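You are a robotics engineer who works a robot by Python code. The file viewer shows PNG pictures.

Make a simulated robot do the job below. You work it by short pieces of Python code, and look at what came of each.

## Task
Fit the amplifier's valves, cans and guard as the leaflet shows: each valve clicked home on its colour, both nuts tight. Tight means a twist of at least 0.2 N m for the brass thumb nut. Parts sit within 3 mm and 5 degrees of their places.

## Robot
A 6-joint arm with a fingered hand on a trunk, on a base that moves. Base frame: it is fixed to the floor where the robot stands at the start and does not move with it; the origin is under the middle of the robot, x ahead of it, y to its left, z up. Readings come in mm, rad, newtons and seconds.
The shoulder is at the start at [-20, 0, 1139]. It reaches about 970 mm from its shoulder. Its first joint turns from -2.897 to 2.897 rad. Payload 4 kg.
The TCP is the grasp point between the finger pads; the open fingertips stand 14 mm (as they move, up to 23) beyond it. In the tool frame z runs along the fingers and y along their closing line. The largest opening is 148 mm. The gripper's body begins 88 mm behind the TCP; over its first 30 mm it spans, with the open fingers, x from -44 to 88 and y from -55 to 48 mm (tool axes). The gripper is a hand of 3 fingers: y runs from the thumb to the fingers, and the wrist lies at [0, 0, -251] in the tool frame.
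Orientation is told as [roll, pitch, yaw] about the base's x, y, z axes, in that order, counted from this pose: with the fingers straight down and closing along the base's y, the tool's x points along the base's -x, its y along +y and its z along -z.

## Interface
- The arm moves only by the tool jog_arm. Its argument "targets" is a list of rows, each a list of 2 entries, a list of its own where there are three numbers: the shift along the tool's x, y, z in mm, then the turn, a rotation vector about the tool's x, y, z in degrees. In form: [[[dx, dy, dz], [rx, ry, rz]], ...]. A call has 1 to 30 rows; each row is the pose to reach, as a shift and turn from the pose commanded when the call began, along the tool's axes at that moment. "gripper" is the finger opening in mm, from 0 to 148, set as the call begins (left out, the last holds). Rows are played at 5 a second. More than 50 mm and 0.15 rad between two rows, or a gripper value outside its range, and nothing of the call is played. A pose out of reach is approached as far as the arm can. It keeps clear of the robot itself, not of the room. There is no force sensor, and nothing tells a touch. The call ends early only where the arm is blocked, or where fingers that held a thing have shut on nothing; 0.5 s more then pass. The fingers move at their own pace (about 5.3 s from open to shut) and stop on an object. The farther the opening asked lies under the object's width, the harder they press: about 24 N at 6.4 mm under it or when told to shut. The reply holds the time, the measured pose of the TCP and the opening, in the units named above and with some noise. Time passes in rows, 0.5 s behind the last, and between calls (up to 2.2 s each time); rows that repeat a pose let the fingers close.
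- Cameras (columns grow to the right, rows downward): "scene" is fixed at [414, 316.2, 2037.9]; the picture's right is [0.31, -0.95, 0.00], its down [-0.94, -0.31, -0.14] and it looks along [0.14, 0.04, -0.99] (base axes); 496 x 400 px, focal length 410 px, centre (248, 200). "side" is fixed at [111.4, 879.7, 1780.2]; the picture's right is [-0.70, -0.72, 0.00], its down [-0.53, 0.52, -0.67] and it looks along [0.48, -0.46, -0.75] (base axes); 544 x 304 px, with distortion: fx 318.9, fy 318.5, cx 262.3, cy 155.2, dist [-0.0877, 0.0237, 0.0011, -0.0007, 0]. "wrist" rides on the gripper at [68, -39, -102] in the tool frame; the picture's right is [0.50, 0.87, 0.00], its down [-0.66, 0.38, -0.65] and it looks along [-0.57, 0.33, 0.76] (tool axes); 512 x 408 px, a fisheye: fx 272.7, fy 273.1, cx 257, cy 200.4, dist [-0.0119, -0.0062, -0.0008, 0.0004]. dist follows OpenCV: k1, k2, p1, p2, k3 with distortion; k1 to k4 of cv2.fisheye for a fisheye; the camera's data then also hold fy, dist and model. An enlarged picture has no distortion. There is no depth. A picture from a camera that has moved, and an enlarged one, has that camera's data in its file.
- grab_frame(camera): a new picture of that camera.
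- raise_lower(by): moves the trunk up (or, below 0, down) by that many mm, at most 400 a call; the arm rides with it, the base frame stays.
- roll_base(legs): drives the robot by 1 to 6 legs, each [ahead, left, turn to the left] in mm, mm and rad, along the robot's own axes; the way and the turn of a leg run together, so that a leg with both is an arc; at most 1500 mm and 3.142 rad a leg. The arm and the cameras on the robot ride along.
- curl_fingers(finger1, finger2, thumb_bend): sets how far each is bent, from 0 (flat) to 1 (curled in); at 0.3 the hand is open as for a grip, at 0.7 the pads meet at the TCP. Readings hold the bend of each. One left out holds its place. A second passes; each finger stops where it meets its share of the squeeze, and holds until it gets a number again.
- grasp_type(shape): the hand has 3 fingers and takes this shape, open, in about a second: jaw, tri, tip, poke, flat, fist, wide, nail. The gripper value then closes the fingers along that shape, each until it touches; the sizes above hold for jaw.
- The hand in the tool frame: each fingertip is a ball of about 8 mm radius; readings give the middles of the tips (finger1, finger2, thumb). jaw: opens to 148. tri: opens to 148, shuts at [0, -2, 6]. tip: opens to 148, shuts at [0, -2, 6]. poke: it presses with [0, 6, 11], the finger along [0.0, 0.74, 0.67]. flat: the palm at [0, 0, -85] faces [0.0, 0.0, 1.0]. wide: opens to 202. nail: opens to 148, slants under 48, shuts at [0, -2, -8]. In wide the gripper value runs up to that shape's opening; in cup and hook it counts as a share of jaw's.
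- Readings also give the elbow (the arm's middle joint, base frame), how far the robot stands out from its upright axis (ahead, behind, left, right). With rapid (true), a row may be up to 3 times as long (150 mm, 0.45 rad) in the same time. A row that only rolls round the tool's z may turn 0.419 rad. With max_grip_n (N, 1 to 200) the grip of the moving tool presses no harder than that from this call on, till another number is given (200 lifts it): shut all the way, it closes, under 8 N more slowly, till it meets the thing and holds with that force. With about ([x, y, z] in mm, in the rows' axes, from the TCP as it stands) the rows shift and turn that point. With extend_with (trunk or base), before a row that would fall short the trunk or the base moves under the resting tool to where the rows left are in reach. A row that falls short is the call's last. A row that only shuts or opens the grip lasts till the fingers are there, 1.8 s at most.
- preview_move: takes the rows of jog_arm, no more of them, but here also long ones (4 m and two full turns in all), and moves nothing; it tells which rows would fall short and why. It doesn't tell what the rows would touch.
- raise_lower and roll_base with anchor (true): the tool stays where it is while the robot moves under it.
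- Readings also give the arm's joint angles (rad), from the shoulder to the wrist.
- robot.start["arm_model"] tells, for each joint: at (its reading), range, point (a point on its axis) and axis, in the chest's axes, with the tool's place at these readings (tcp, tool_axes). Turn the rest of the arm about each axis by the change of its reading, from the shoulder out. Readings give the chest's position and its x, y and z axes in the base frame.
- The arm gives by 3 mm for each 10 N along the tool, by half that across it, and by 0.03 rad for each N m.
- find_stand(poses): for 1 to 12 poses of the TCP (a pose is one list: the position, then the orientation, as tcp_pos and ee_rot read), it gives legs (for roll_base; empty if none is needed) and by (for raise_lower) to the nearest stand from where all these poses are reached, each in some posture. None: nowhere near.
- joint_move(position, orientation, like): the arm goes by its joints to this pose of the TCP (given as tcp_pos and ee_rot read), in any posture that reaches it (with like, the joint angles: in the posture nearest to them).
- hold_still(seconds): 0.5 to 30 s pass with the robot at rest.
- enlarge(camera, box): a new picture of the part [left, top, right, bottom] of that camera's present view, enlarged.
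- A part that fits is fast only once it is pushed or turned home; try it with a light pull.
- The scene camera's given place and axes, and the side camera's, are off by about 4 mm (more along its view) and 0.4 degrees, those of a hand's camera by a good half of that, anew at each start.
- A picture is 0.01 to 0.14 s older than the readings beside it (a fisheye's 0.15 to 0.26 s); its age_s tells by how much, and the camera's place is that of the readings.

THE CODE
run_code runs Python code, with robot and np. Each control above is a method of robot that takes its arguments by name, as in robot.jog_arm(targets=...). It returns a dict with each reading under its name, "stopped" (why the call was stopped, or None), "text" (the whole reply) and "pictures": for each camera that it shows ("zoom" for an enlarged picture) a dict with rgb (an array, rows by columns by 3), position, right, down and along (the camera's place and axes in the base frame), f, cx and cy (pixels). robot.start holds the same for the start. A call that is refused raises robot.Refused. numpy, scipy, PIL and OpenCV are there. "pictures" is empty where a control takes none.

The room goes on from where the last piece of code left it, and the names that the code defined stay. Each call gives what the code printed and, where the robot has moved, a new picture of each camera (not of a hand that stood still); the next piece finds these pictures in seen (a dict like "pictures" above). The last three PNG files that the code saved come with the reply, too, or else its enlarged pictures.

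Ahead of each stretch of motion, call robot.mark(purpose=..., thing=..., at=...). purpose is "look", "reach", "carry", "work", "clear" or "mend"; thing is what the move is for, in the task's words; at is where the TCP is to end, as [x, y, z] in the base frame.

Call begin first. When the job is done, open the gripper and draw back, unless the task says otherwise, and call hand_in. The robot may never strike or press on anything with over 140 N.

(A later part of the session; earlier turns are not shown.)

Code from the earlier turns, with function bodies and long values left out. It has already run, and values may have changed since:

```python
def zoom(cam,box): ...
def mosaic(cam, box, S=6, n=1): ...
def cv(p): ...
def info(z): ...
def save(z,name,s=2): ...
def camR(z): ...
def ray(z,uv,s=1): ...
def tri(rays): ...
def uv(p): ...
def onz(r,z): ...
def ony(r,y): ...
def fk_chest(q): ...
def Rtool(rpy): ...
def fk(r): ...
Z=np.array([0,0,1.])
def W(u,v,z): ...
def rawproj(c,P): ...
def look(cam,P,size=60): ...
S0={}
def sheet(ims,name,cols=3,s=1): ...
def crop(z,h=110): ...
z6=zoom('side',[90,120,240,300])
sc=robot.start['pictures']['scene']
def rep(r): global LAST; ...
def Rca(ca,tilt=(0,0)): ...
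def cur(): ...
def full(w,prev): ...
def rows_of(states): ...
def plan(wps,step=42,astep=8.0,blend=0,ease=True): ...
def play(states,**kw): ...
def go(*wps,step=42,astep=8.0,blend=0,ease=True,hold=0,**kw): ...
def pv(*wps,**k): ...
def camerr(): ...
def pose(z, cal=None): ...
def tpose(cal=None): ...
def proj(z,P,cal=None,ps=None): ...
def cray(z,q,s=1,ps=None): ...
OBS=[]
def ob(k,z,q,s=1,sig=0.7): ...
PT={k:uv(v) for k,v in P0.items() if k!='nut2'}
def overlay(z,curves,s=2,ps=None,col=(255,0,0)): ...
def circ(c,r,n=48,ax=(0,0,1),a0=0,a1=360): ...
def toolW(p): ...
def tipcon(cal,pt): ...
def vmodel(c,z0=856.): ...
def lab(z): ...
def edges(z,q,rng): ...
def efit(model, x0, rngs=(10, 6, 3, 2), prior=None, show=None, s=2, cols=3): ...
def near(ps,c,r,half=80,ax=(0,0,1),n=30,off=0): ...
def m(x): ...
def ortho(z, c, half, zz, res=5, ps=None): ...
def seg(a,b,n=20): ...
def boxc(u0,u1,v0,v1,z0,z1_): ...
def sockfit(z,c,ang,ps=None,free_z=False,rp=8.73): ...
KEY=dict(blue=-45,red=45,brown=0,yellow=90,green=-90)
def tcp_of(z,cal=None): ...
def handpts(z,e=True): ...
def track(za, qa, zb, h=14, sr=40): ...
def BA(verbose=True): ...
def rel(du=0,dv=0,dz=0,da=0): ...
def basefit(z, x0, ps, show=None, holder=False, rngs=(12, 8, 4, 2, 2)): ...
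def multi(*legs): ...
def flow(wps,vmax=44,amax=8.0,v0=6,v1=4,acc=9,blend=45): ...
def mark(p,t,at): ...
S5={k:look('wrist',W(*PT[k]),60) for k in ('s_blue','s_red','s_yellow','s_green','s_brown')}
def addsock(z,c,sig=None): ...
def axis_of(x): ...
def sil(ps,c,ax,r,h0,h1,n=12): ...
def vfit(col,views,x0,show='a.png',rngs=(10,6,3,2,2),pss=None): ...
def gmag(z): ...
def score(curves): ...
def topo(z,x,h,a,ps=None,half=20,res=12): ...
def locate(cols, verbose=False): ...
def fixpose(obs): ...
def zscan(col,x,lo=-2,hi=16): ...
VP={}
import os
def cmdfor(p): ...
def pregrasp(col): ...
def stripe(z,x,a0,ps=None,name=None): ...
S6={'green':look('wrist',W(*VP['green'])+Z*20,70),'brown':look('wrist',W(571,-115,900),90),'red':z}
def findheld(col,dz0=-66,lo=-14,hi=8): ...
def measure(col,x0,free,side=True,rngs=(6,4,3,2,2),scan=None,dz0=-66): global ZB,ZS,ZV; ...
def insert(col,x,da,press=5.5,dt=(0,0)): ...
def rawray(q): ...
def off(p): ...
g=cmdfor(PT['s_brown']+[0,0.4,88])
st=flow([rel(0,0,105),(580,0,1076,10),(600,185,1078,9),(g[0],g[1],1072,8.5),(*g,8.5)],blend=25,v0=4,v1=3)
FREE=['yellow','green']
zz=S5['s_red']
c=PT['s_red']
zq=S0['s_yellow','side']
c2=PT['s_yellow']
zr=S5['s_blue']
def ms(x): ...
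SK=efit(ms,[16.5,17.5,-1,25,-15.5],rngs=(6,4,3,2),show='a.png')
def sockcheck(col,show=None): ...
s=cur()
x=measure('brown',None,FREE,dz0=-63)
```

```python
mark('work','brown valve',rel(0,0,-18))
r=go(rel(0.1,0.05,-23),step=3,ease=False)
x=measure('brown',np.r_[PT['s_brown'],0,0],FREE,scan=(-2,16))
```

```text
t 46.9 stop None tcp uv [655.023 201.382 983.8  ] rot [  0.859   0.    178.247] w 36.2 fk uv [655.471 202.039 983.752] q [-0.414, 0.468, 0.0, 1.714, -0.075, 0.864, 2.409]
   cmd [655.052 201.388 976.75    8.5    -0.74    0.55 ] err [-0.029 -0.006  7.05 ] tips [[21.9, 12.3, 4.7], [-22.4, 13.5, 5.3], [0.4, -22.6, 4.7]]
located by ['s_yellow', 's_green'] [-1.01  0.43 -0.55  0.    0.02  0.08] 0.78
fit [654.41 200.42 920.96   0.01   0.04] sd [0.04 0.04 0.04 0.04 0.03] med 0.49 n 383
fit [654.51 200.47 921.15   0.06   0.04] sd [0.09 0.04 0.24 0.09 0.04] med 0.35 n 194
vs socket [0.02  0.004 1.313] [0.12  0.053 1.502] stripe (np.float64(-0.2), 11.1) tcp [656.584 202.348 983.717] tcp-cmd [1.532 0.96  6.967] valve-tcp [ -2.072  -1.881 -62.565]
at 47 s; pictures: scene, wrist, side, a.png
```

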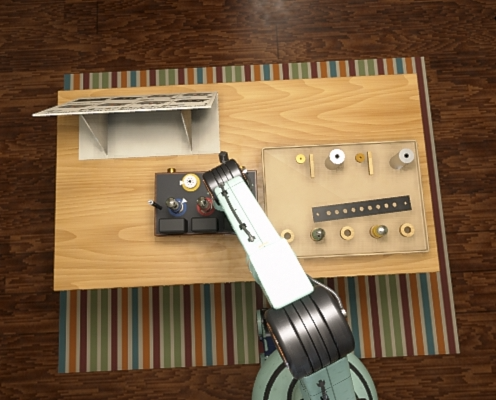

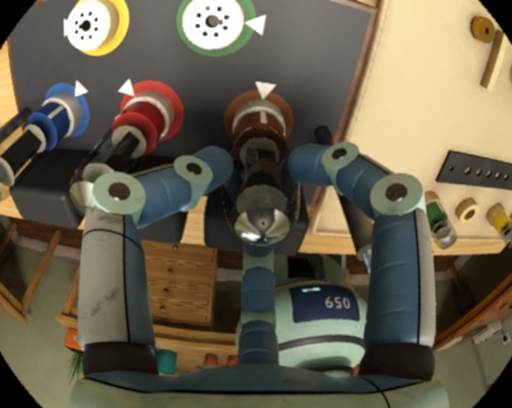

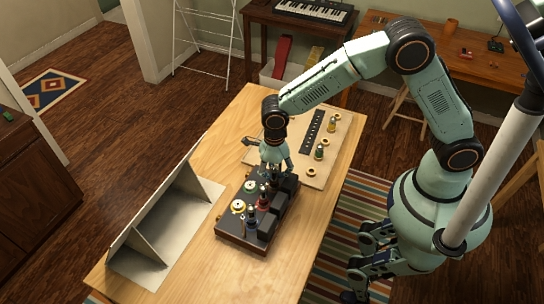

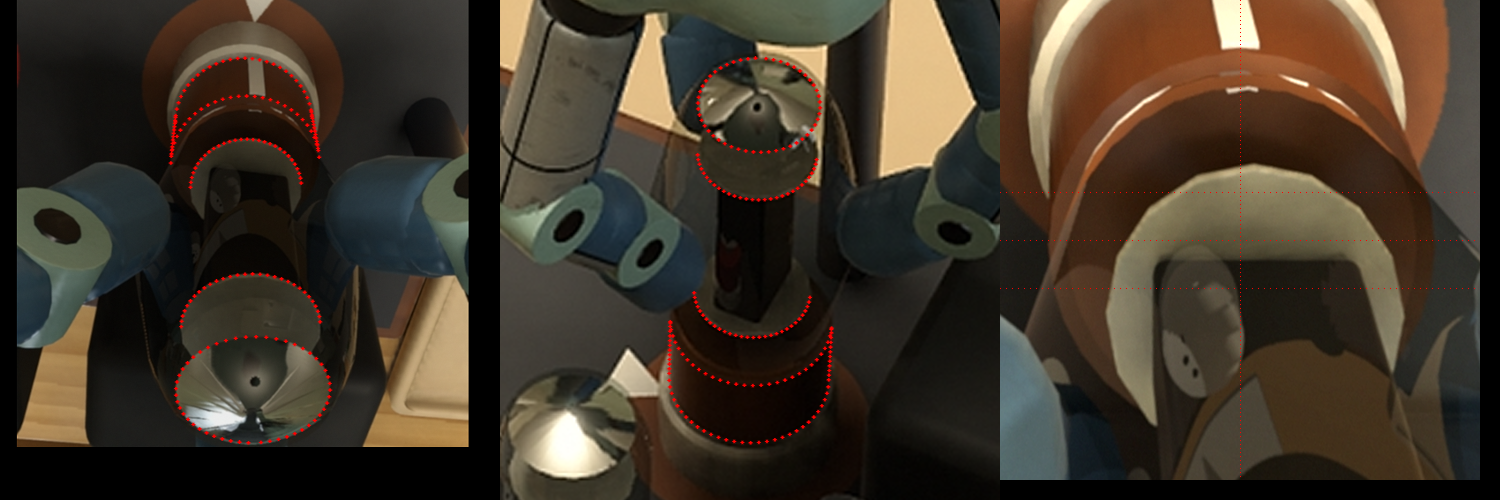

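```python
r=go(rel(0,0,8.5),step=3,ease=False)
x=measure('brown',x,FREE,scan=(-3,5));os.remove('a.png');save(ZB,'a.png',.5)
```

```text
t 47.9 stop None tcp uv [655.999 202.625 983.2  ] rot [  1.089  -0.115 178.247] w 35.9 fk uv [655.72  202.405 984.331] q [-0.414, 0.464, 0.0, 1.714, -0.075, 0.869, 2.409]
   cmd [655.052 201.388 985.25    8.5    -0.74    0.55 ] err [ 0.947  1.237 -2.05 ] tips [[20.4, 12.9, 4.9], [-22.4, 13.5, 5.3], [0.4, -22.6, 4.7]]
located by ['s_yellow', 's_green'] [ 0.27  1.26 -0.84  0.02 -0.01  0.03] 0.97
fit [654.44 200.4  920.91   0.02  -0.02] sd [0.04 0.04 0.04 0.04 0.03] med 0.48 n 377
fit [654.54 200.45 921.08   0.07  -0.02] sd [0.08 0.04 0.22 0.09 0.04] med 0.3 n 189
vs socket [ 0.051 -0.01   1.265] [0.146 0.037 1.432] stripe (np.float64(-0.1), 11.1) tcp [656.555 202.25  984.316] tcp-cmd [ 1.503  0.862 -0.935] valve-tcp [ -2.017  -1.798 -63.234]
at 48 s; pictures: scene, wrist, side, a.png
```

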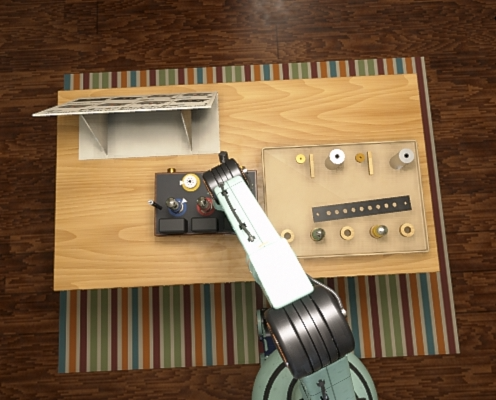

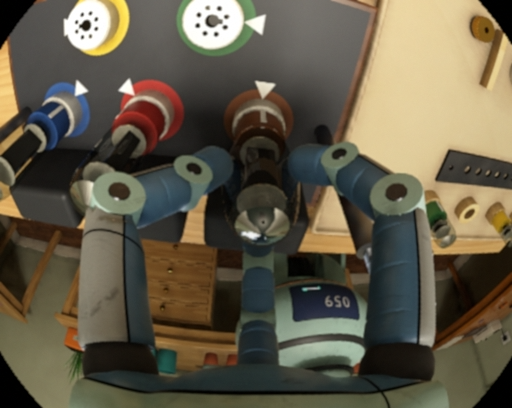

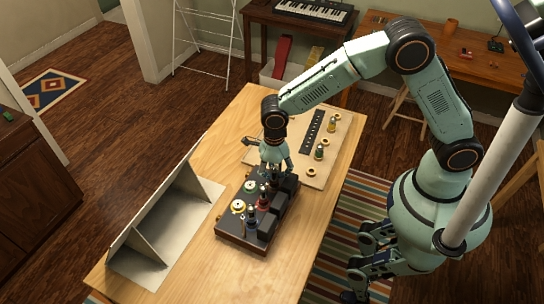

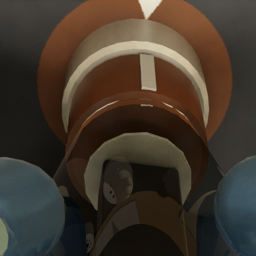

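```python
z6['cam']='side';z6['t']=0;sc['cam']='scene';sc['t']=0
for a,b in [((25+1117/6,70+224/6),(693,40)),((25+48/6,70+275/6),(364,428))]: print('leaflet',tri([cray(sc,a),cray(z6,b,2)]))
mark('clear','brown valve',cur())
r=play([full(rel(0,0,-2),cur())]*2,gripper=56)
g=cmdfor([574.3+1.0,-200.2,876.5+42]);mark('reach','yellow valve',g)
st=flow([(*rel(0,0,70),0,0),(620,100,1056,0),(g[0],g[1],985,-30),(*g,-30)],blend=30,v1=3)
r=play(st)
z,x=pregrasp('yellow')
```

```text
leaflet (array([ 861.058,  243.307, 1115.844]), [0.4, 0.4])
leaflet (array([ 852.739,  662.223, 1116.714]), [0.9, 0.9])
t 48.7 stop None tcp uv [655.548 202.256 983.1  ] rot [  1.089  -0.115 178.247] w 51.7 fk uv [655.226 201.873 982.836] q [-0.414, 0.466, 0.0, 1.716, -0.077, 0.867, 2.41]
   cmd [655.052 201.388 983.25    8.5    -0.74    0.55 ] err [ 0.496  0.868 -0.15 ] tips [[28.1, 15.8, 5.5], [-28.7, 16.9, 5.8], [0.2, -31.8, 4.8]]
t 52.6 stop None tcp uv [ 573.237 -202.062  918.9  ] rot [  0.115   0.    139.974] w 56.7 fk uv [ 572.77  -200.409  918.637] q [0.48, 0.433, 0.0, 2.04, 0.096, 0.565, 2.058]
   cmd [ 572.642 -200.326  918.1    -30.       0.       0.   ] err [ 0.595 -1.736  0.8  ] tips [[32.1, 17.4, 5.4], [-30.7, 18.3, 5.6], [-0.1, -36.5, 4.4]]
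fit [ 573.38 -200.27  875.94] sd [0.1  0.06 0.26] med 0.43 n 120
fit [ 573.3  -200.24  875.59   -0.1     0.04] sd [0.07 0.05 0.15 0.1  0.08] med 0.3 n 193
valve-tcp [  0.155   0.34  -43.526] stripe (np.float64(1.55), 11.0)
at 53 s; pictures: scene, wrist, side, a.png
```

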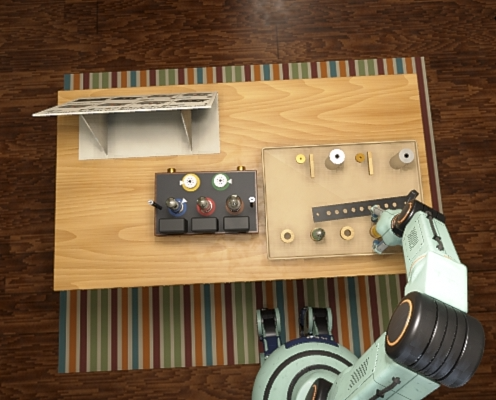

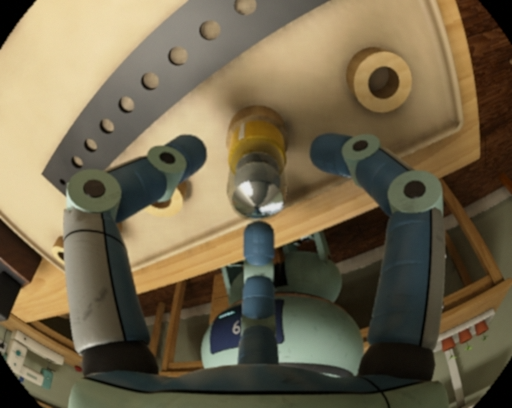

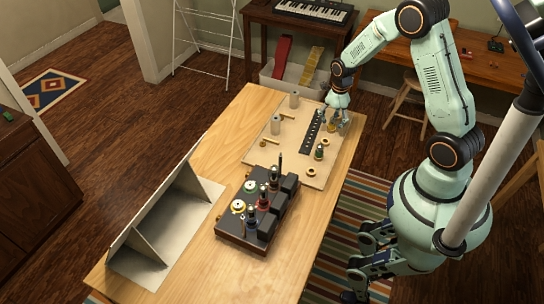

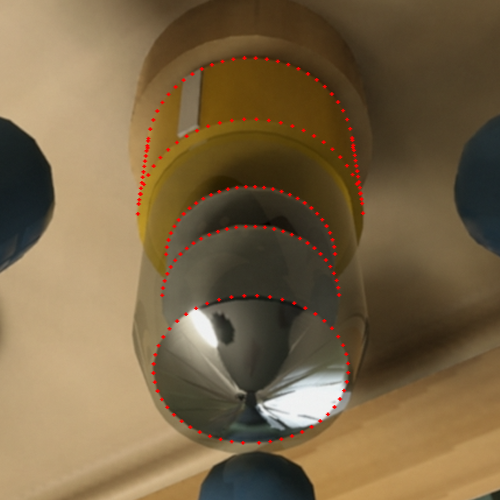

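```python
r=play([full(rel(1.2,-0.25,0),cur())]*6,gripper=0)
assert 22<r['width']<30 and not r['stopped']
g=cmdfor(PT['s_yellow']+[0,0,43+23]);mark('carry','yellow valve',g-[0,0,22])
st=flow([rel(0,0,80),(700,50,1056,15),(724,190,1058,42),(g[0],g[1],1052,58.5),(*g,58.5)],blend=25,v0=4,v1=2)
print(np.array(st)[:,:4].round(0))
r=play(st)
def locate(cols,rim=None):
    obs=[]
    for c in cols:
        k='s_'+c
        try: z=look('wrist',W(*PT[k]),60)
        except Exception as e: continue
        f=sockfit(z,PT[k],KEY[c])
        if f is None or f[2]>.25 or abs(f[0][3]-8.73)>.3: continue
        obs.append((k,z,proj(z,[f[0][0],f[0][1],PT[k][2]])[0],.5))
    n=len(OBS);fixpose(obs)
    for c in RIM:
        k='s_'+c;z=look('wrist',W(*PT[k]),60);p_=pose(z);c_=PT[k]
        def mm(x): return [(z,near(p_,c_+x+[0,0,SK[2]],SK[1],70),p_),(z,near(p_,c_+x+[0,0,SK[4]],SK[3],100),p_)]
        b=max((score(mm(np.array([a,b,0]))),a,b) for a in np.arange(-4,4.1,.4) for b in np.arange(-4,4.1,.4))
        d=efit(mm,[b[1],b[2],0],rngs=(4,3,2),prior=lambda x:x[2:]/.3)
        obs.append((k,z,proj(z,c_+d)[0],.5))
    if RIM: del OBS[n:];fixpose(obs)
RIM=['yellow'];FREE=['green']
x=measure('yellow',None,FREE,dz0=-42)
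```

```text
t 54.3 stop None tcp uv [ 575.135 -200.617  917.7  ] rot [  0.115   0.    139.974] w 22.7 fk uv [ 574.968 -200.582  917.798] q [0.478, 0.438, 0.0, 2.033, 0.096, 0.567, 2.061]
   cmd [ 573.842 -200.576  918.1    -30.       0.       0.   ] err [ 1.294 -0.042 -0.4  ] tips [[17.0, 9.4, 6.2], [-16.2, 9.8, 7.2], [-0.2, -19.0, 5.7]]
[[ 574. -201.  922.  -30.]
 [ 574. -201.  935.  -30.]
 [ 574. -201.  956.  -30.]
 [ 575. -199.  985.  -30.]
 [ 586. -177. 1004.  -26.]
 [ 605. -140. 1012.  -19.]
 [ 623. -102. 1021.  -12.]
 [ 642.  -65. 1029.   -6.]
 [ 661.  -27. 1038.    1.]
 [ 680.   10. 1047.    8.]
 [ 697.   48. 1054.   15.]
 [ 706.   87. 1057.   22.]
 [ 713.  128. 1057.   30.]
 [ 720.  168. 1058.   38.]
 [ 724.  210. 1057.   44.]
 [ 724.  252. 1055.   50.]
 [ 725.  295. 1053.   55.]
 [ 725.  320. 1040.   58.]
 [ 725.  322. 1014.   58.]
 [ 725.  322.  995.   58.]
 [ 725.  322.  987.   58.]
 [ 725.  322.  985.   58.]]
t 59.2 stop None tcp uv [725.193 322.305 985.1  ] rot [  -0.057   -0.172 -131.78 ] w 23.4 fk uv [724.943 323.462 985.375] q [-0.543, 0.756, 0.0, 1.173, -0.066, 1.114, 1.646]
   cmd [724.936 322.428 985.262  58.5     0.      0.   ] err [ 0.256 -0.123 -0.162] tips [[17.0, 9.4, 6.2], [-16.2, 9.8, 7.2], [-0.2, -19.0, 5.7]]
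located by ['s_green'] [-0.14  0.05 -0.01  0.    0.   -0.  ] 0.11
fit [-0.26 -1.26 -1.04] sd [0.07 0.11 0.35] med 0.31 n 58
located by ['s_green', 's_yellow'] [ 0.22  1.56  1.47 -0.02  0.    0.01] 1.2
fit [724.41 323.03 945.51  -0.37   0.59] sd [0.05 0.06 0.08 0.07 0.08] med 0.61 n 296
fit [724.33 323.03 945.28  -0.39   0.44] sd [0.06 0.09 0.16 0.08 0.1 ] med 0.55 n 161
vs socket [ 0.081  0.601 25.849] [ 0.     0.598 25.617] stripe (np.float64(90.25), 11.4) tcp [725.326 324.75  986.41 ] tcp-cmd [0.389 2.322 1.149] valve-tcp [ -0.995  -1.725 -41.132]
at 59 s; pictures: scene, wrist, side, a.png
```

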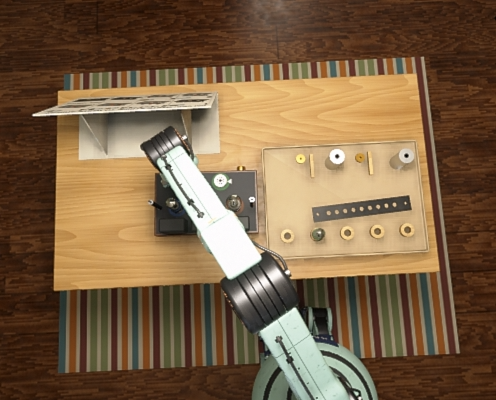

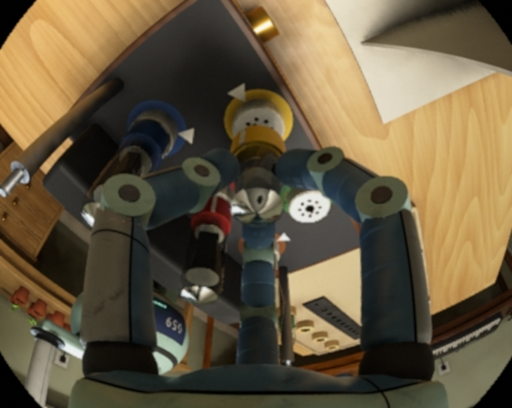

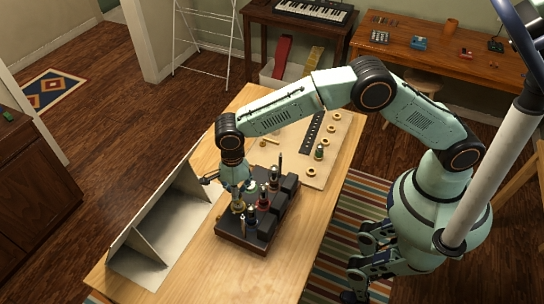

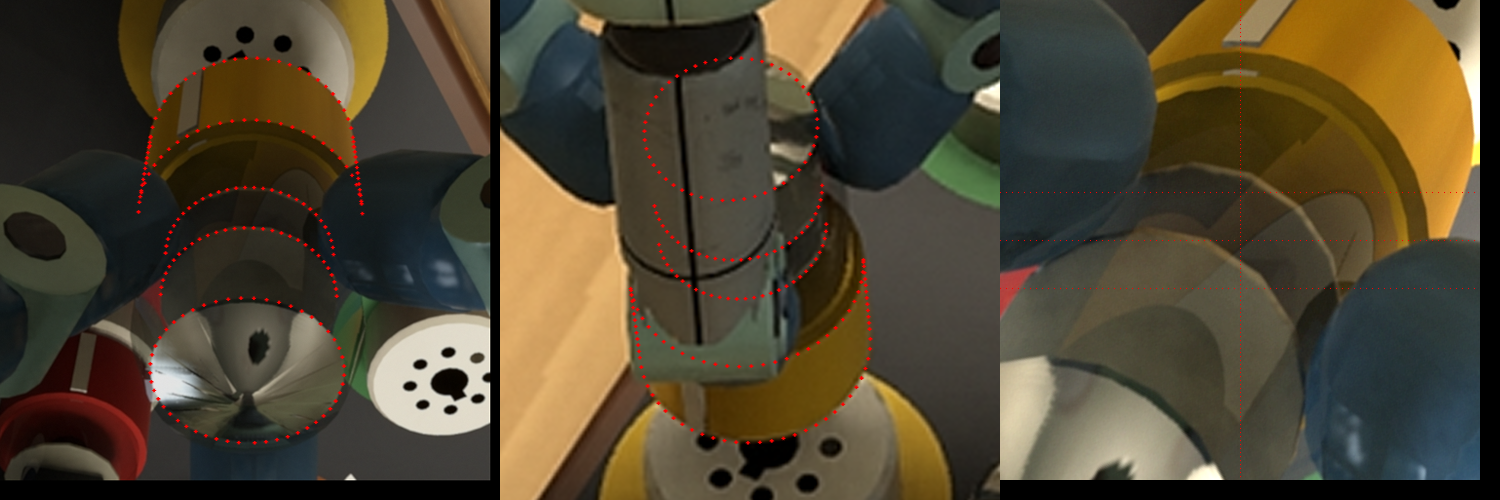

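```python
r=insert('yellow',x,-0.25,press=5)
x=measure('yellow',np.r_[PT['s_yellow'],0,0],FREE,scan=(-2,16))
if x[2]-PT['s_yellow'][2]<1.8:
    r=go(rel(0,0,7.7),step=3,ease=False)
    x=measure('yellow',x,FREE,scan=(-3,5))
```

```text
t 61.4 stop None tcp uv [726.162 323.233 959.7  ] rot [  -0.115    0.115 -131.723] w 25.2 fk uv [724.942 322.122 960.035] q [-0.539, 0.785, 0.0, 1.196, -0.068, 1.061, 1.648]
   cmd [724.797 321.919 955.612  58.25    0.      0.   ] err [1.365 1.314 4.088] tips [[15.8, 9.6, 5.0], [-17.3, 9.2, 4.5], [0.5, -19.0, 5.5]]
located by ['s_green'] [-1.27 -0.22  0.62 -0.02  0.03 -0.03] 0.98
fit [ 0. -0. -0.] sd [0.11 0.11 0.29] med 0.87 n 58
located by ['s_green', 's_yellow'] [-1.27 -0.22  0.62 -0.02  0.03 -0.03] 0.98
fit [724.26 322.35 920.88  -0.04   0.07] sd [0.03 0.05 0.07 0.06 0.07] med 0.52 n 296
fit [724.22 322.29 920.7   -0.08   0.01] sd [0.05 0.07 0.15 0.07 0.09] med 0.43 n 163
vs socket [-0.068 -0.075  1.222] [-0.114 -0.139  1.036] stripe (np.float64(89.75), 11.2) tcp [725.231 323.905 961.119] tcp-cmd [0.434 1.985 5.507] valve-tcp [ -1.014  -1.616 -40.422]
t 62.2 stop None tcp uv [725.88  323.334 961.5  ] rot [  -0.057   -0.229 -131.723] w 25.2 fk uv [724.251 322.975 960.39 ] q [-0.541, 0.782, 0.0, 1.197, -0.068, 1.066, 1.648]
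   cmd [724.797 321.919 963.312  58.25    0.      0.   ] err [ 1.082  1.415 -1.812] tips [[15.8, 9.6, 5.0], [-17.3, 9.2, 4.5], [0.5, -19.0, 5.5]]
located by ['s_green'] [-0.35  1.37 -1.37  0.06 -0.   -0.02] 1.06
fit [0.5  1.33 1.28] sd [0.06 0.09 0.27] med 0.3 n 58
located by ['s_green', 's_yellow'] [-0.81  0.12 -2.37  0.1   0.    0.03] 1.82
fit [724.36 322.41 920.72   0.08   0.01] sd [0.04 0.05 0.09 0.06 0.08] med 0.64 n 299
fit [724.28 322.33 920.49   0.08  -0.07] sd [0.05 0.07 0.15 0.07 0.09] med 0.44 n 163
vs socket [ 0.027 -0.014  1.054] [-0.048 -0.094  0.825] stripe (np.float64(89.85), 11.4) tcp [725.459 323.961 961.003] tcp-cmd [ 0.662  2.042 -2.309] valve-tcp [ -1.177  -1.627 -40.516]
at 62 s; pictures: scene, wrist, side, a.png
```

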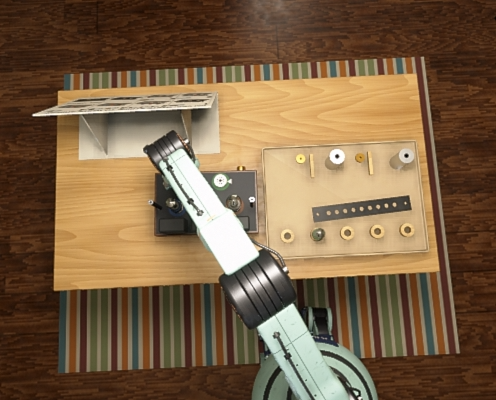

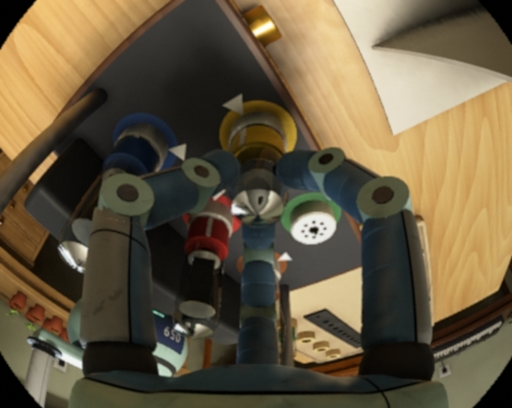

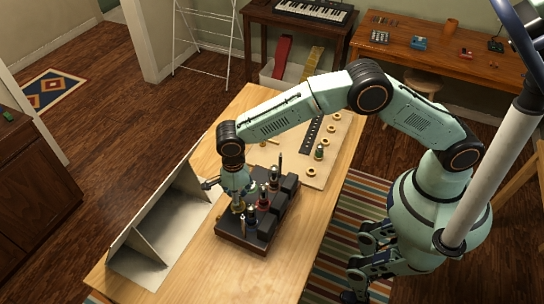

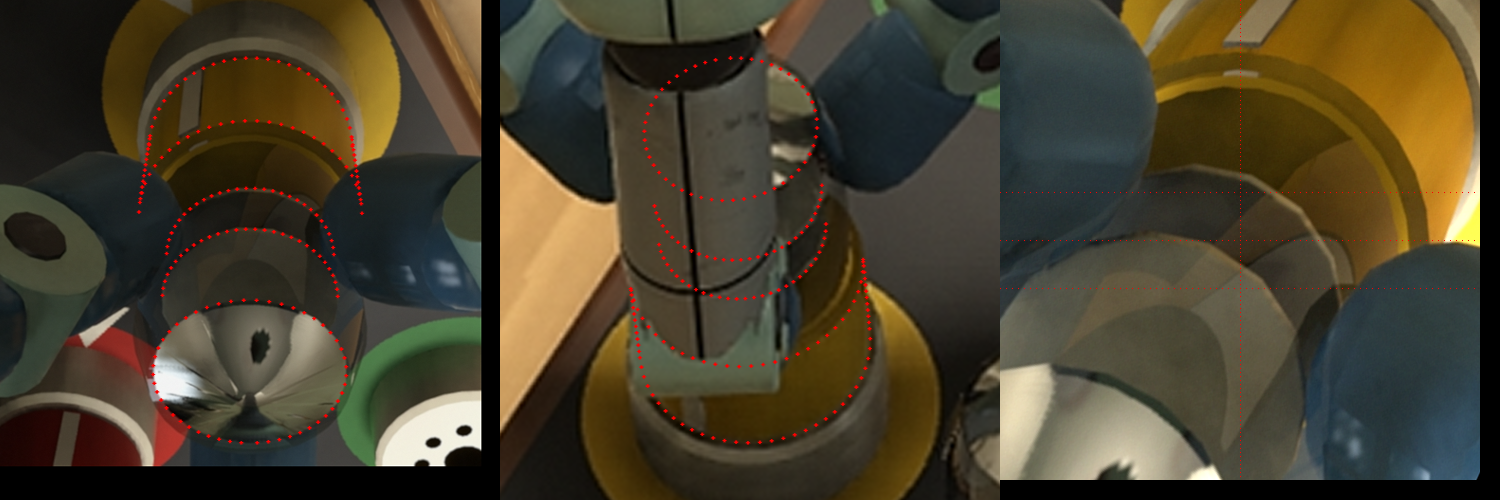

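```python
z=S6['green'];xg=basefit(z,VP['green']+[-.9,1.3,0],pose(z),None,True,rngs=(5,3,2));print('green stripe',stripe(z,np.r_[xg,0,0],0))
def off(p): return np.array([np.interp(p[1],[-286,-200,-115,55,280,400],[3.3,.5,.6,.75,-.4,-.5]),0.4,0.7])
mark('clear','yellow valve',cur())
r=play([full(rel(0,0,-2.3),cur())]*2,gripper=46)
g=cmdfor(VP['green']+[0,0,43]);mark('reach','green valve',g)
st=flow([rel(0,0,95),(690,170,1060,68),(g[0],g[1],1000,85),(*g,85)],blend=25,v1=3)
print(np.array(st)[:,:4].round(0))
r=play(st)
z,x=pregrasp('green')
```

```text
fit [569.19 -29.18 876.34] sd [0.09 0.07 0.33] med 0.29 n 121
green stripe (np.float64(0.95), 11.4)
t 63.1 stop None tcp uv [724.48  322.985 961.2  ] rot [  -0.115   -0.172 -131.723] w 44.1 fk uv [724.654 323.408 962.107] q [-0.541, 0.782, 0.0, 1.194, -0.068, 1.066, 1.648]
   cmd [724.797 321.919 961.012  58.25    0.      0.   ] err [-0.317  1.066  0.188] tips [[24.6, 15.3, 6.0], [-25.5, 15.1, 5.9], [0.6, -29.9, 6.0]]
[[ 725.  322.  967.   58.]
 [ 725.  322.  982.   58.]
 [ 725.  322. 1006.   58.]
 [ 725.  321. 1038.   58.]
 [ 719.  298. 1057.   60.]
 [ 709.  255. 1058.   63.]
 [ 700.  212. 1059.   65.]
 [ 688.  170. 1058.   68.]
 [ 668.  133. 1049.   71.]
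 [ 646.   96. 1038.   74.]
 [ 624.   59. 1027.   77.]
 [ 602.   23. 1016.   80.]
 [ 580.  -13. 1005.   84.]
 [ 570.  -30.  981.   85.]
 [ 570.  -31.  952.   85.]
 [ 570.  -31.  931.   85.]
 [ 570.  -31.  922.   85.]
 [ 570.  -31.  919.   85.]]
t 67.1 stop None tcp uv [570.98 -30.67 918.1 ] rot [   0.057    0.115 -105.138] w 47.2 fk uv [569.079 -29.775 917.715] q [0.082, 0.339, 0.0, 2.21, 0.023, 0.476, 0.511]
   cmd [569.64  -30.818 918.734  85.      0.      0.   ] err [ 1.341  0.148 -0.634] tips [[27.2, 14.5, 5.9], [-27.1, 16.3, 6.5], [0.1, -30.4, 4.7]]
fit [570.43 -30.71 874.86] sd [0.04 0.2  0.46] med 0.42 n 121
fit [570.44 -30.77 874.6   -0.04   0.  ] sd [0.04 0.08 0.17 0.06 0.11] med 0.3 n 193
valve-tcp [ -0.03   -1.675 -43.447] stripe (np.float64(-4.1), 6.5)
at 67 s; pictures: scene, wrist, side, a.png
```

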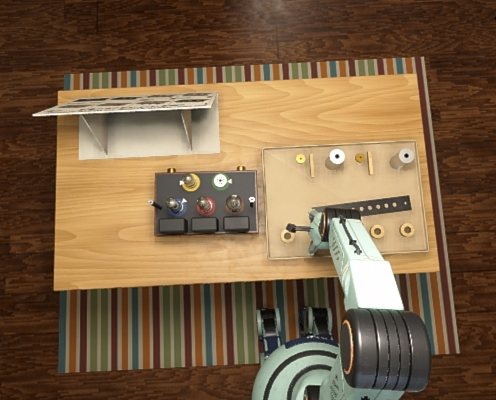

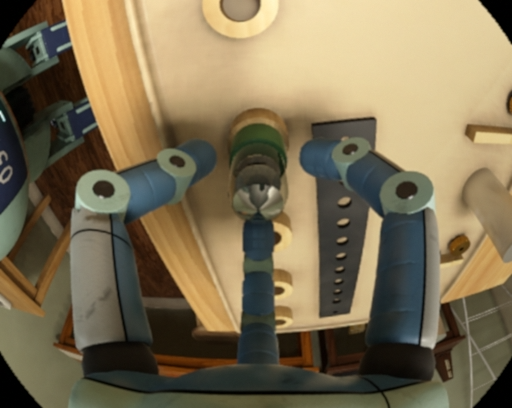

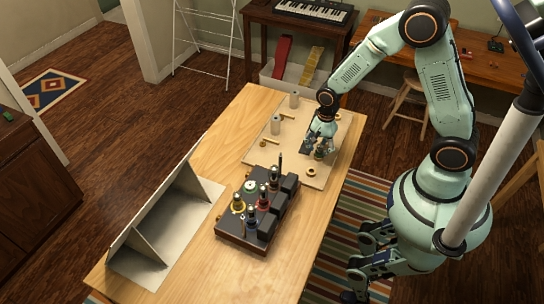

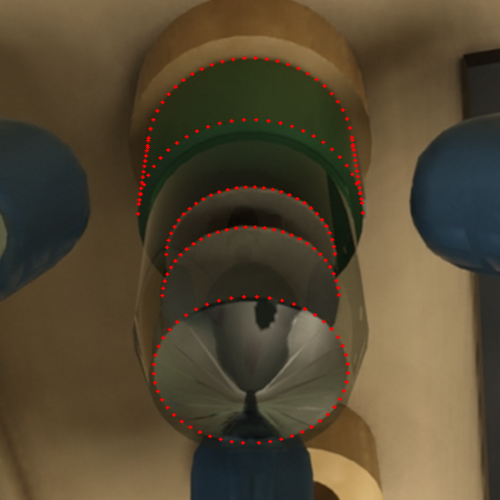

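```python
zg0=look('wrist',W(*x[:2],x[2]+30),50);xg0=x.copy();psg0=pose(zg0)
r=play([full(rel(0.1,-0.4,0),cur())]*5,gripper=0)
assert 21<r['width']<30 and not r['stopped']
g=cmdfor(PT['s_green']+[0,0,42+22]);mark('carry','green valve',g-[0,0,22])
st=flow([rel(0,0,85),(700,100,1058,35),(g[0],g[1],1054,-6.3),(*g,-6.3)],blend=25,v0=4,v1=2)
print(np.array(st)[:,:4].round(0))
r=play(st)
RIM=['green','yellow'];FREE=[]
x=measure('green',None,FREE,dz0=-42)
sheet([topo(zg0,xg0,37.8,1.2,psg0),topo(ZV,x,37.8,-90),topo(ZS,x,28.6,-90),topo(ZV,x,28.6,-90),topo(zg0,xg0,28.6,1.2,psg0)],'b.png',3)
```

```text
t 69.2 stop None tcp uv [570.516 -31.672 919.4  ] rot [   0.172    0.115 -105.138] w 25.2 fk uv [570.038 -30.661 918.937] q [0.084, 0.337, 0.0, 2.208, 0.023, 0.478, 0.511]
   cmd [569.74  -31.218 918.734  85.      0.      0.   ] err [ 0.776 -0.454  0.666] tips [[17.0, 10.3, 5.2], [-15.6, 9.0, 6.6], [-0.1, -19.6, 5.6]]
[[ 570.  -31.  923.   85.]
 [ 570.  -31.  935.   85.]
 [ 570.  -31.  956.   85.]
 [ 570.  -31.  985.   85.]
 [ 579.  -22. 1007.   81.]
 [ 599.   -2. 1016.   74.]
 [ 619.   18. 1024.   66.]
 [ 639.   38. 1032.   59.]
 [ 659.   58. 1041.   51.]
 [ 678.   78. 1049.   43.]
 [ 696.   99. 1056.   36.]
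 [ 704.  123. 1057.   28.]
 [ 709.  149. 1057.   20.]
 [ 713.  174. 1056.   13.]
 [ 718.  200. 1055.    5.]
 [ 722.  225. 1054.   -2.]
 [ 724.  237. 1038.   -6.]
 [ 725.  238. 1012.   -6.]
 [ 725.  238.  992.   -6.]
 [ 725.  238.  985.   -6.]
 [ 725.  238.  983.   -6.]]
t 73.9 stop None tcp uv [726.282 238.429 982.9  ] rot [  0.115  -0.229 163.465] w 25.0 fk uv [726.048 238.014 983.549] q [-0.417, 0.648, 0.0, 1.374, -0.056, 1.018, 2.653]
   cmd [724.545 238.028 982.93   -6.3     0.      0.   ] err [ 1.737  0.401 -0.03 ] tips [[17.0, 10.3, 5.2], [-15.5, 8.3, 6.0], [-0.1, -20.0, 6.2]]
located by [] [0. 0. 0. 0. 0. 0.] 0.0
fit [0.95 0.52 0.79] sd [0.13 0.04 0.36] med 0.29 n 59
fit [1.04 0.54 0.1 ] sd [0.1  0.11 0.25] med 0.28 n 61
located by ['s_green', 's_yellow'] [-0.63 -0.48 -0.25  0.08  0.01  0.2 ] 1.68
fit [726.93 238.8  942.99   0.89   0.64] sd [0.04 0.03 0.05 0.06 0.06] med 0.65 n 341
fit [726.66 238.83 942.35   0.72   0.73] sd [0.07 0.04 0.15 0.09 0.06] med 0.44 n 172
vs socket [ 2.573  0.371 23.359] [ 2.306  0.399 22.717] stripe (np.float64(-79.3), 12.1) tcp [727.092 238.936 983.481] tcp-cmd [2.547 0.908 0.55 ] valve-tcp [ -0.429  -0.109 -41.133]
at 74 s; pictures: scene, wrist, side, a.png, b.png
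```

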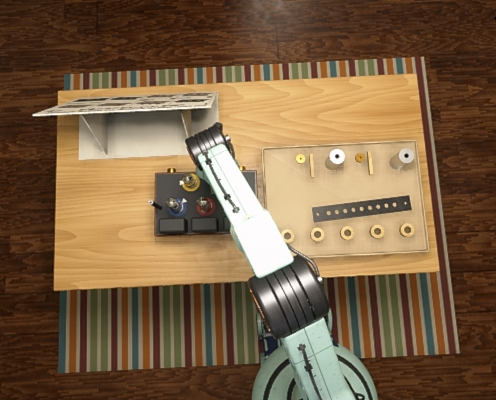

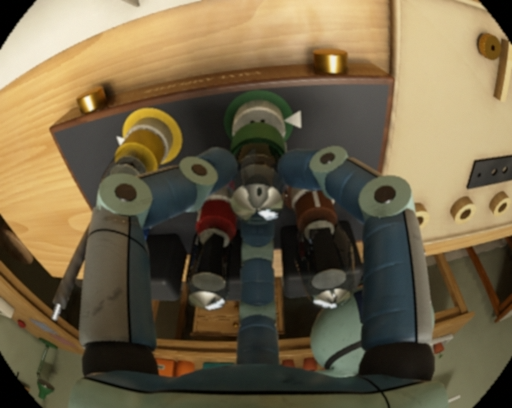

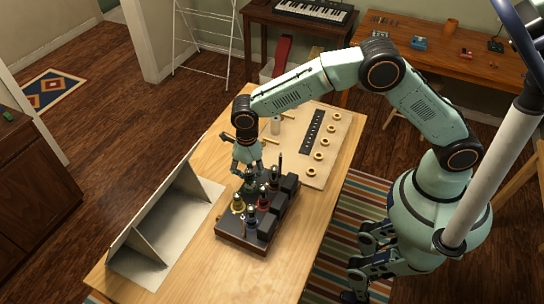

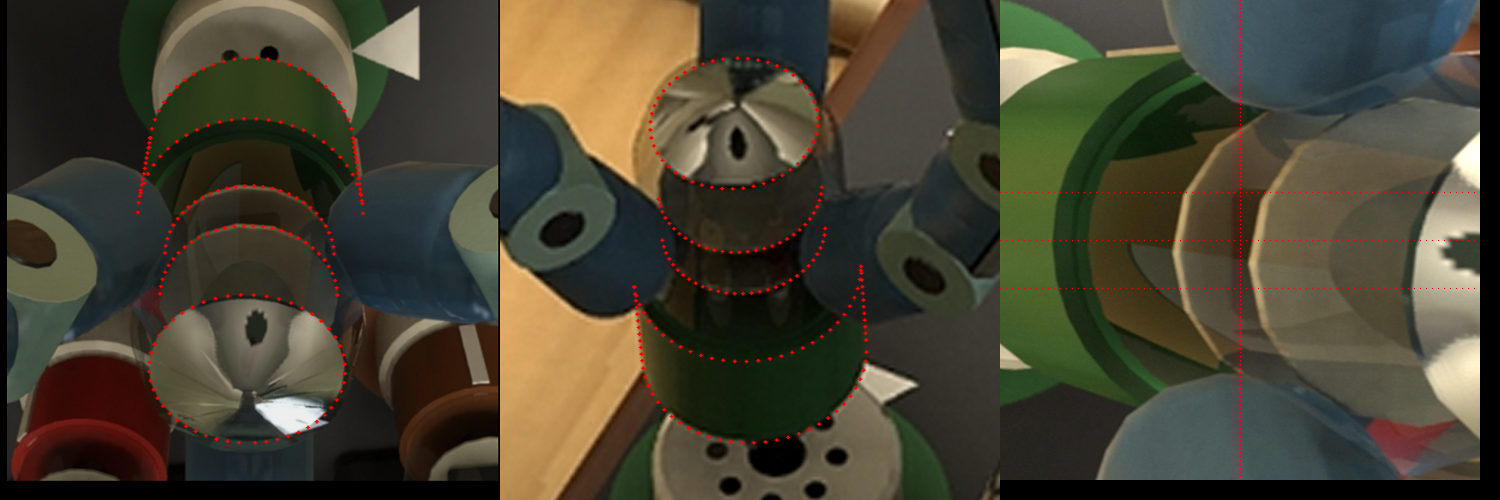

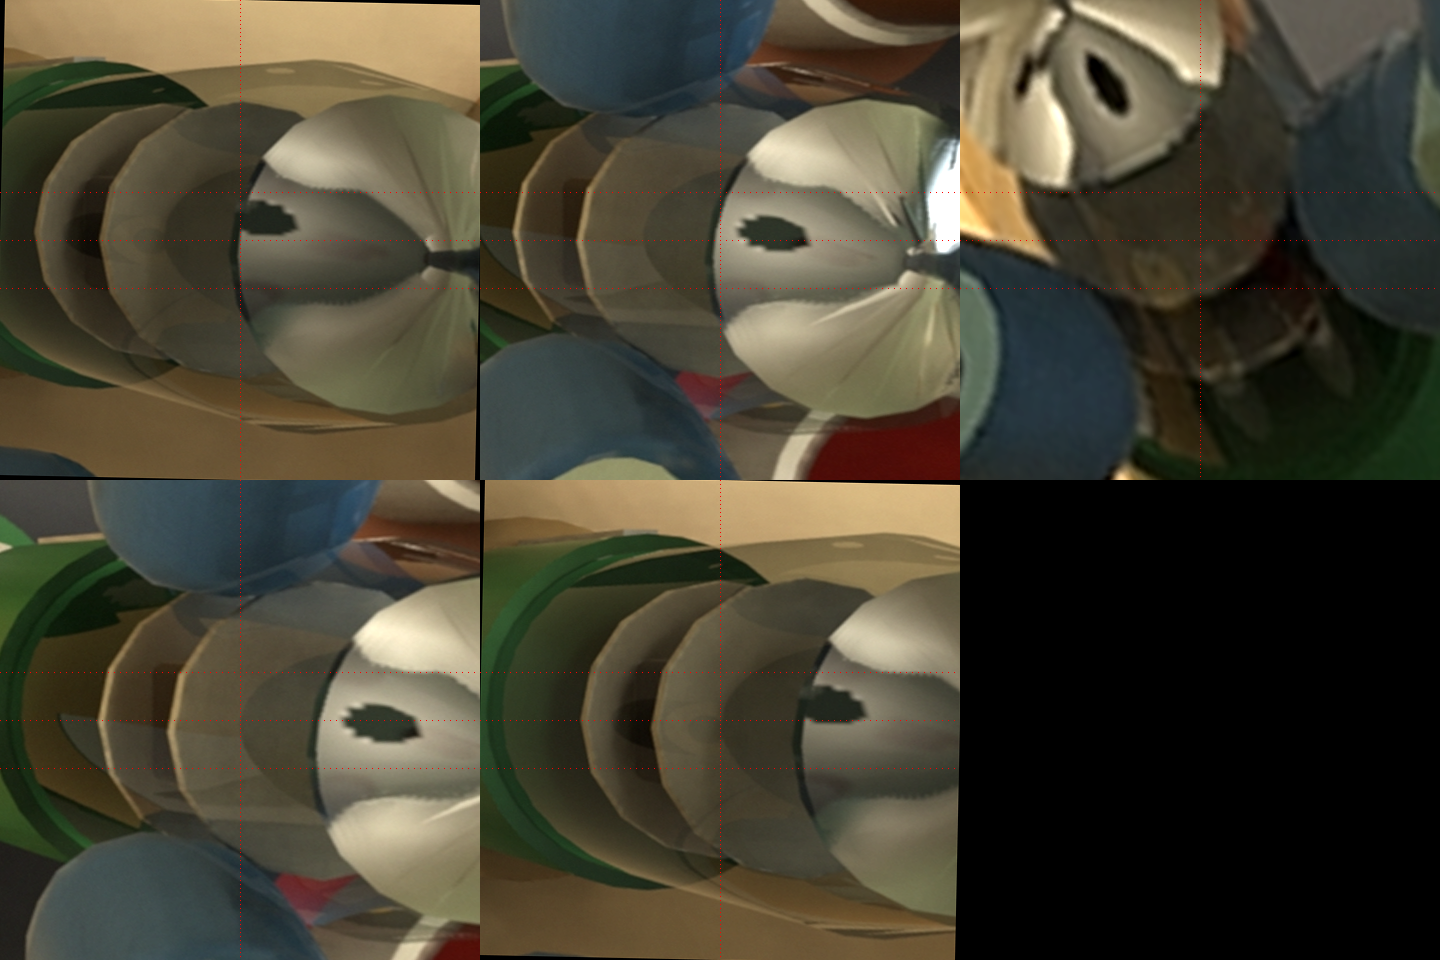

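```python
s=cur();r=go((s[0]-3.0,s[1]-0.9,s[2]-6,s[3],0.7,-0.8),step=6)
x=measure('green',None,FREE,dz0=-41)
```

```text
t 74.9 stop None tcp uv [722.501 237.658 977.7  ] rot [ -0.688   0.115 163.465] w 25.0 fk uv [722.166 238.442 977.266] q [-0.419, 0.635, 0.0, 1.419, -0.056, 0.967, 2.655]
   cmd [721.545 237.128 976.93   -6.3     0.7    -0.8  ] err [0.956 0.531 0.77 ] tips [[17.0, 10.3, 5.2], [-15.5, 8.3, 6.0], [-0.1, -20.0, 6.2]]
located by [] [0. 0. 0. 0. 0. 0.] 0.0
fit [-1.52 -0.24 -0.77] sd [0.11 0.03 0.33] med 0.25 n 59
fit [-1.34 -0.54 -0.7 ] sd [0.13 0.16 0.34] med 0.29 n 61
located by ['s_green', 's_yellow'] [ 1.61  0.14  1.14  0.06 -0.03  0.05] 1.24
fit [724.08 238.62 936.71  -0.34   0.2 ] sd [0.04 0.04 0.05 0.06 0.06] med 0.51 n 335
fit [724.14 238.63 936.84  -0.28   0.2 ] sd [0.08 0.04 0.17 0.1  0.06] med 0.46 n 174
vs socket [-0.281  0.197 17.077] [-0.22   0.207 17.213] stripe (np.float64(-79.6), 12.7) tcp [723.901 238.354 978.049] tcp-cmd [2.357 1.226 1.118] valve-tcp [  0.236   0.281 -41.205]
at 75 s; pictures: scene, wrist, side, a.png
```

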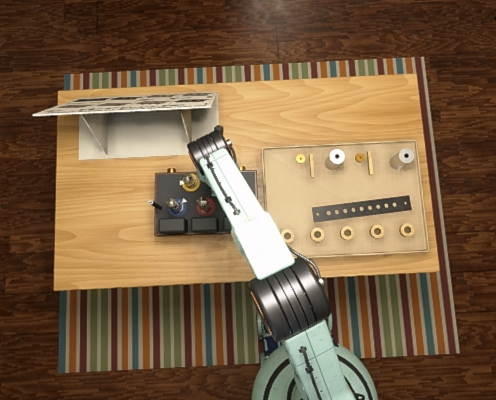

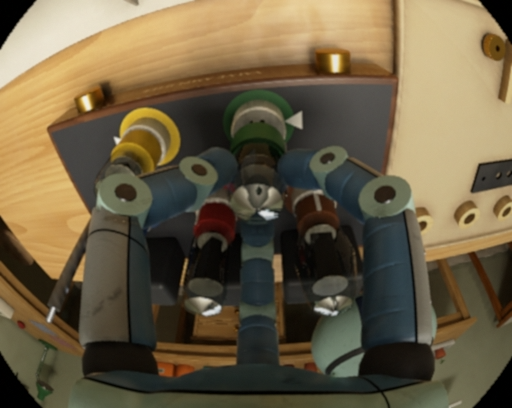

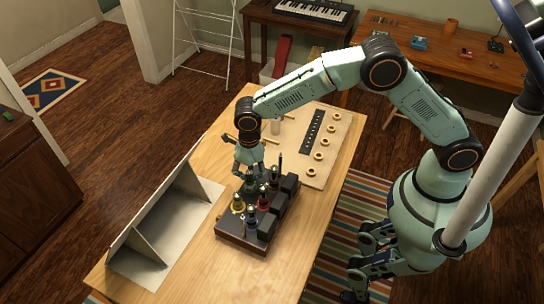

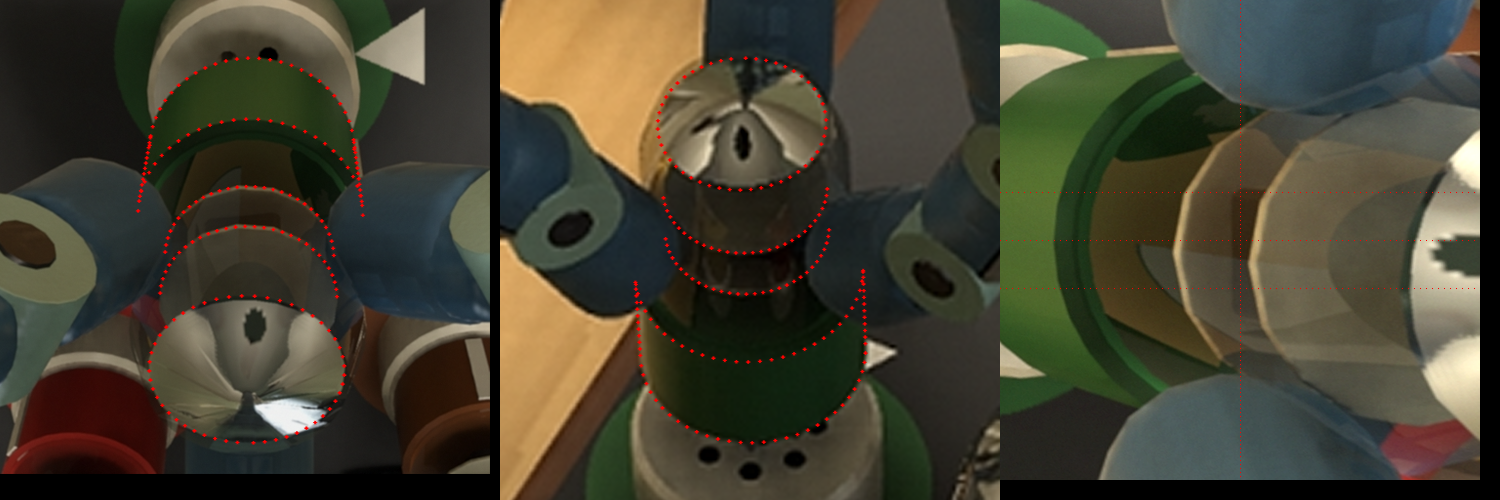

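```python
mark('work','green valve',rel(0,0,-16))
r=go(rel(0.2,-0.17,-1.5),rel(0.2,-0.17,-21),step=3,ease=False)
x=measure('green',np.r_[PT['s_green'],0,0],FREE,scan=(-2,16))
if x[2]-PT['s_green'][2]<1.8:
    r=go(rel(0,0,7.7),step=3,ease=False)
    x=measure('green',x,FREE,scan=(-3,5))
CP={}
for k in ('can1','can2'):
    views=[S0[k,'side'],S0[k,'scene']];pss=[pose(z) for z in views]
    def mc(x):
        u,v,z0,z1_,ro,ri=x;o=[]
        for z,ps in zip(views,pss):
            o+=[(z,circ([u,v,z1_],ro),ps),(z,circ([u,v,z1_],ri),ps),(z,near(ps,[u,v,z0],ro,70),ps)]+[(z,s_,ps) for s_ in sil(ps,np.array([u,v,z0]),Z,ro,5,70)]
        return o
    CP[k]=efit(mc,[*PT[k][:2],860.5,PT[k][2],20,6.5],show=k+'.png')
```

```text
t 77.0 stop None tcp uv [721.29  237.242 959.4  ] rot [ -1.089   0.401 163.293] w 26.0 fk uv [723.048 237.603 961.099] q [-0.415, 0.654, 0.0, 1.436, -0.056, 0.923, 2.655]
   cmd [721.745 236.958 955.93   -6.3     0.7    -0.8  ] err [-0.455  0.284  3.47 ] tips [[16.5, 8.7, 5.6], [-15.3, 8.5, 4.5], [0.3, -21.0, 5.4]]
located by [] [0. 0. 0. 0. 0. 0.] 0.0
fit [-1.18  0.24 -0.12] sd [0.09 0.03 0.26] med 0.3 n 59
fit [-1.07 -0.01 -0.13] sd [0.11 0.15 0.27] med 0.21 n 59
located by ['s_green', 's_yellow'] [ 1.31 -0.28  0.49  0.03 -0.02  0.04] 1.01
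fit [724.36 238.46 920.71  -0.16  -0.17] sd [0.05 0.04 0.05 0.07 0.06] med 0.56 n 332
fit [724.19 238.51 920.24  -0.29  -0.1 ] sd [0.08 0.04 0.17 0.1  0.06] med 0.45 n 174
vs socket [0.005 0.033 1.081] [-0.17   0.083  0.612] stripe (np.float64(-79.95), 13.4) tcp [723.564 237.808 960.523] tcp-cmd [1.819 0.85  4.593] valve-tcp [  0.623   0.703 -40.281]
t 77.8 stop None tcp uv [722.272 237.315 961.1  ] rot [ -0.802   0.286 163.293] w 25.9 fk uv [722.355 237.049 960.702] q [-0.415, 0.653, 0.0, 1.436, -0.056, 0.93, 2.655]
   cmd [721.745 236.958 963.63   -6.3     0.7    -0.8  ] err [ 0.527  0.358 -2.53 ] tips [[16.5, 8.7, 5.6], [-15.3, 8.5, 4.5], [0.3, -21.0, 5.4]]
located by [] [0. 0. 0. 0. 0. 0.] 0.0
fit [-0.91 -0.88  1.32] sd [0.11 0.03 0.3 ] med 0.3 n 59
fit [-0.71 -0.95  0.9 ] sd [0.14 0.18 0.34] med 0.23 n 57
located by ['s_green', 's_yellow'] [ 1.01  0.82 -0.92  0.11 -0.03  0.17] 1.39
fit [724.39 238.48 920.8   -0.19  -0.08] sd [0.05 0.04 0.05 0.07 0.06] med 0.76 n 332
fit [724.24 238.51 920.4   -0.29  -0.02] sd [0.07 0.03 0.15 0.09 0.06] med 0.33 n 173
vs socket [0.028 0.049 1.166] [-0.121  0.085  0.77 ] stripe (np.float64(-80.25), 13.8) tcp [723.521 237.767 961.137] tcp-cmd [ 1.776  0.81  -2.494] valve-tcp [  0.715   0.746 -40.737]
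fit [778.55 -84.87 860.49 940.49  20.46   6.77] sd [0.03 0.04 0.1  0.07 0.02 0.03] med 0.04 n 296
fit [ 774.99 -274.97  859.91  940.     20.47    6.77] sd [0.03 0.05 0.11 0.08 0.02 0.03] med 0.07 n 299
at 78 s; pictures: scene, wrist, side, a.png, can1.png, can2.png
```

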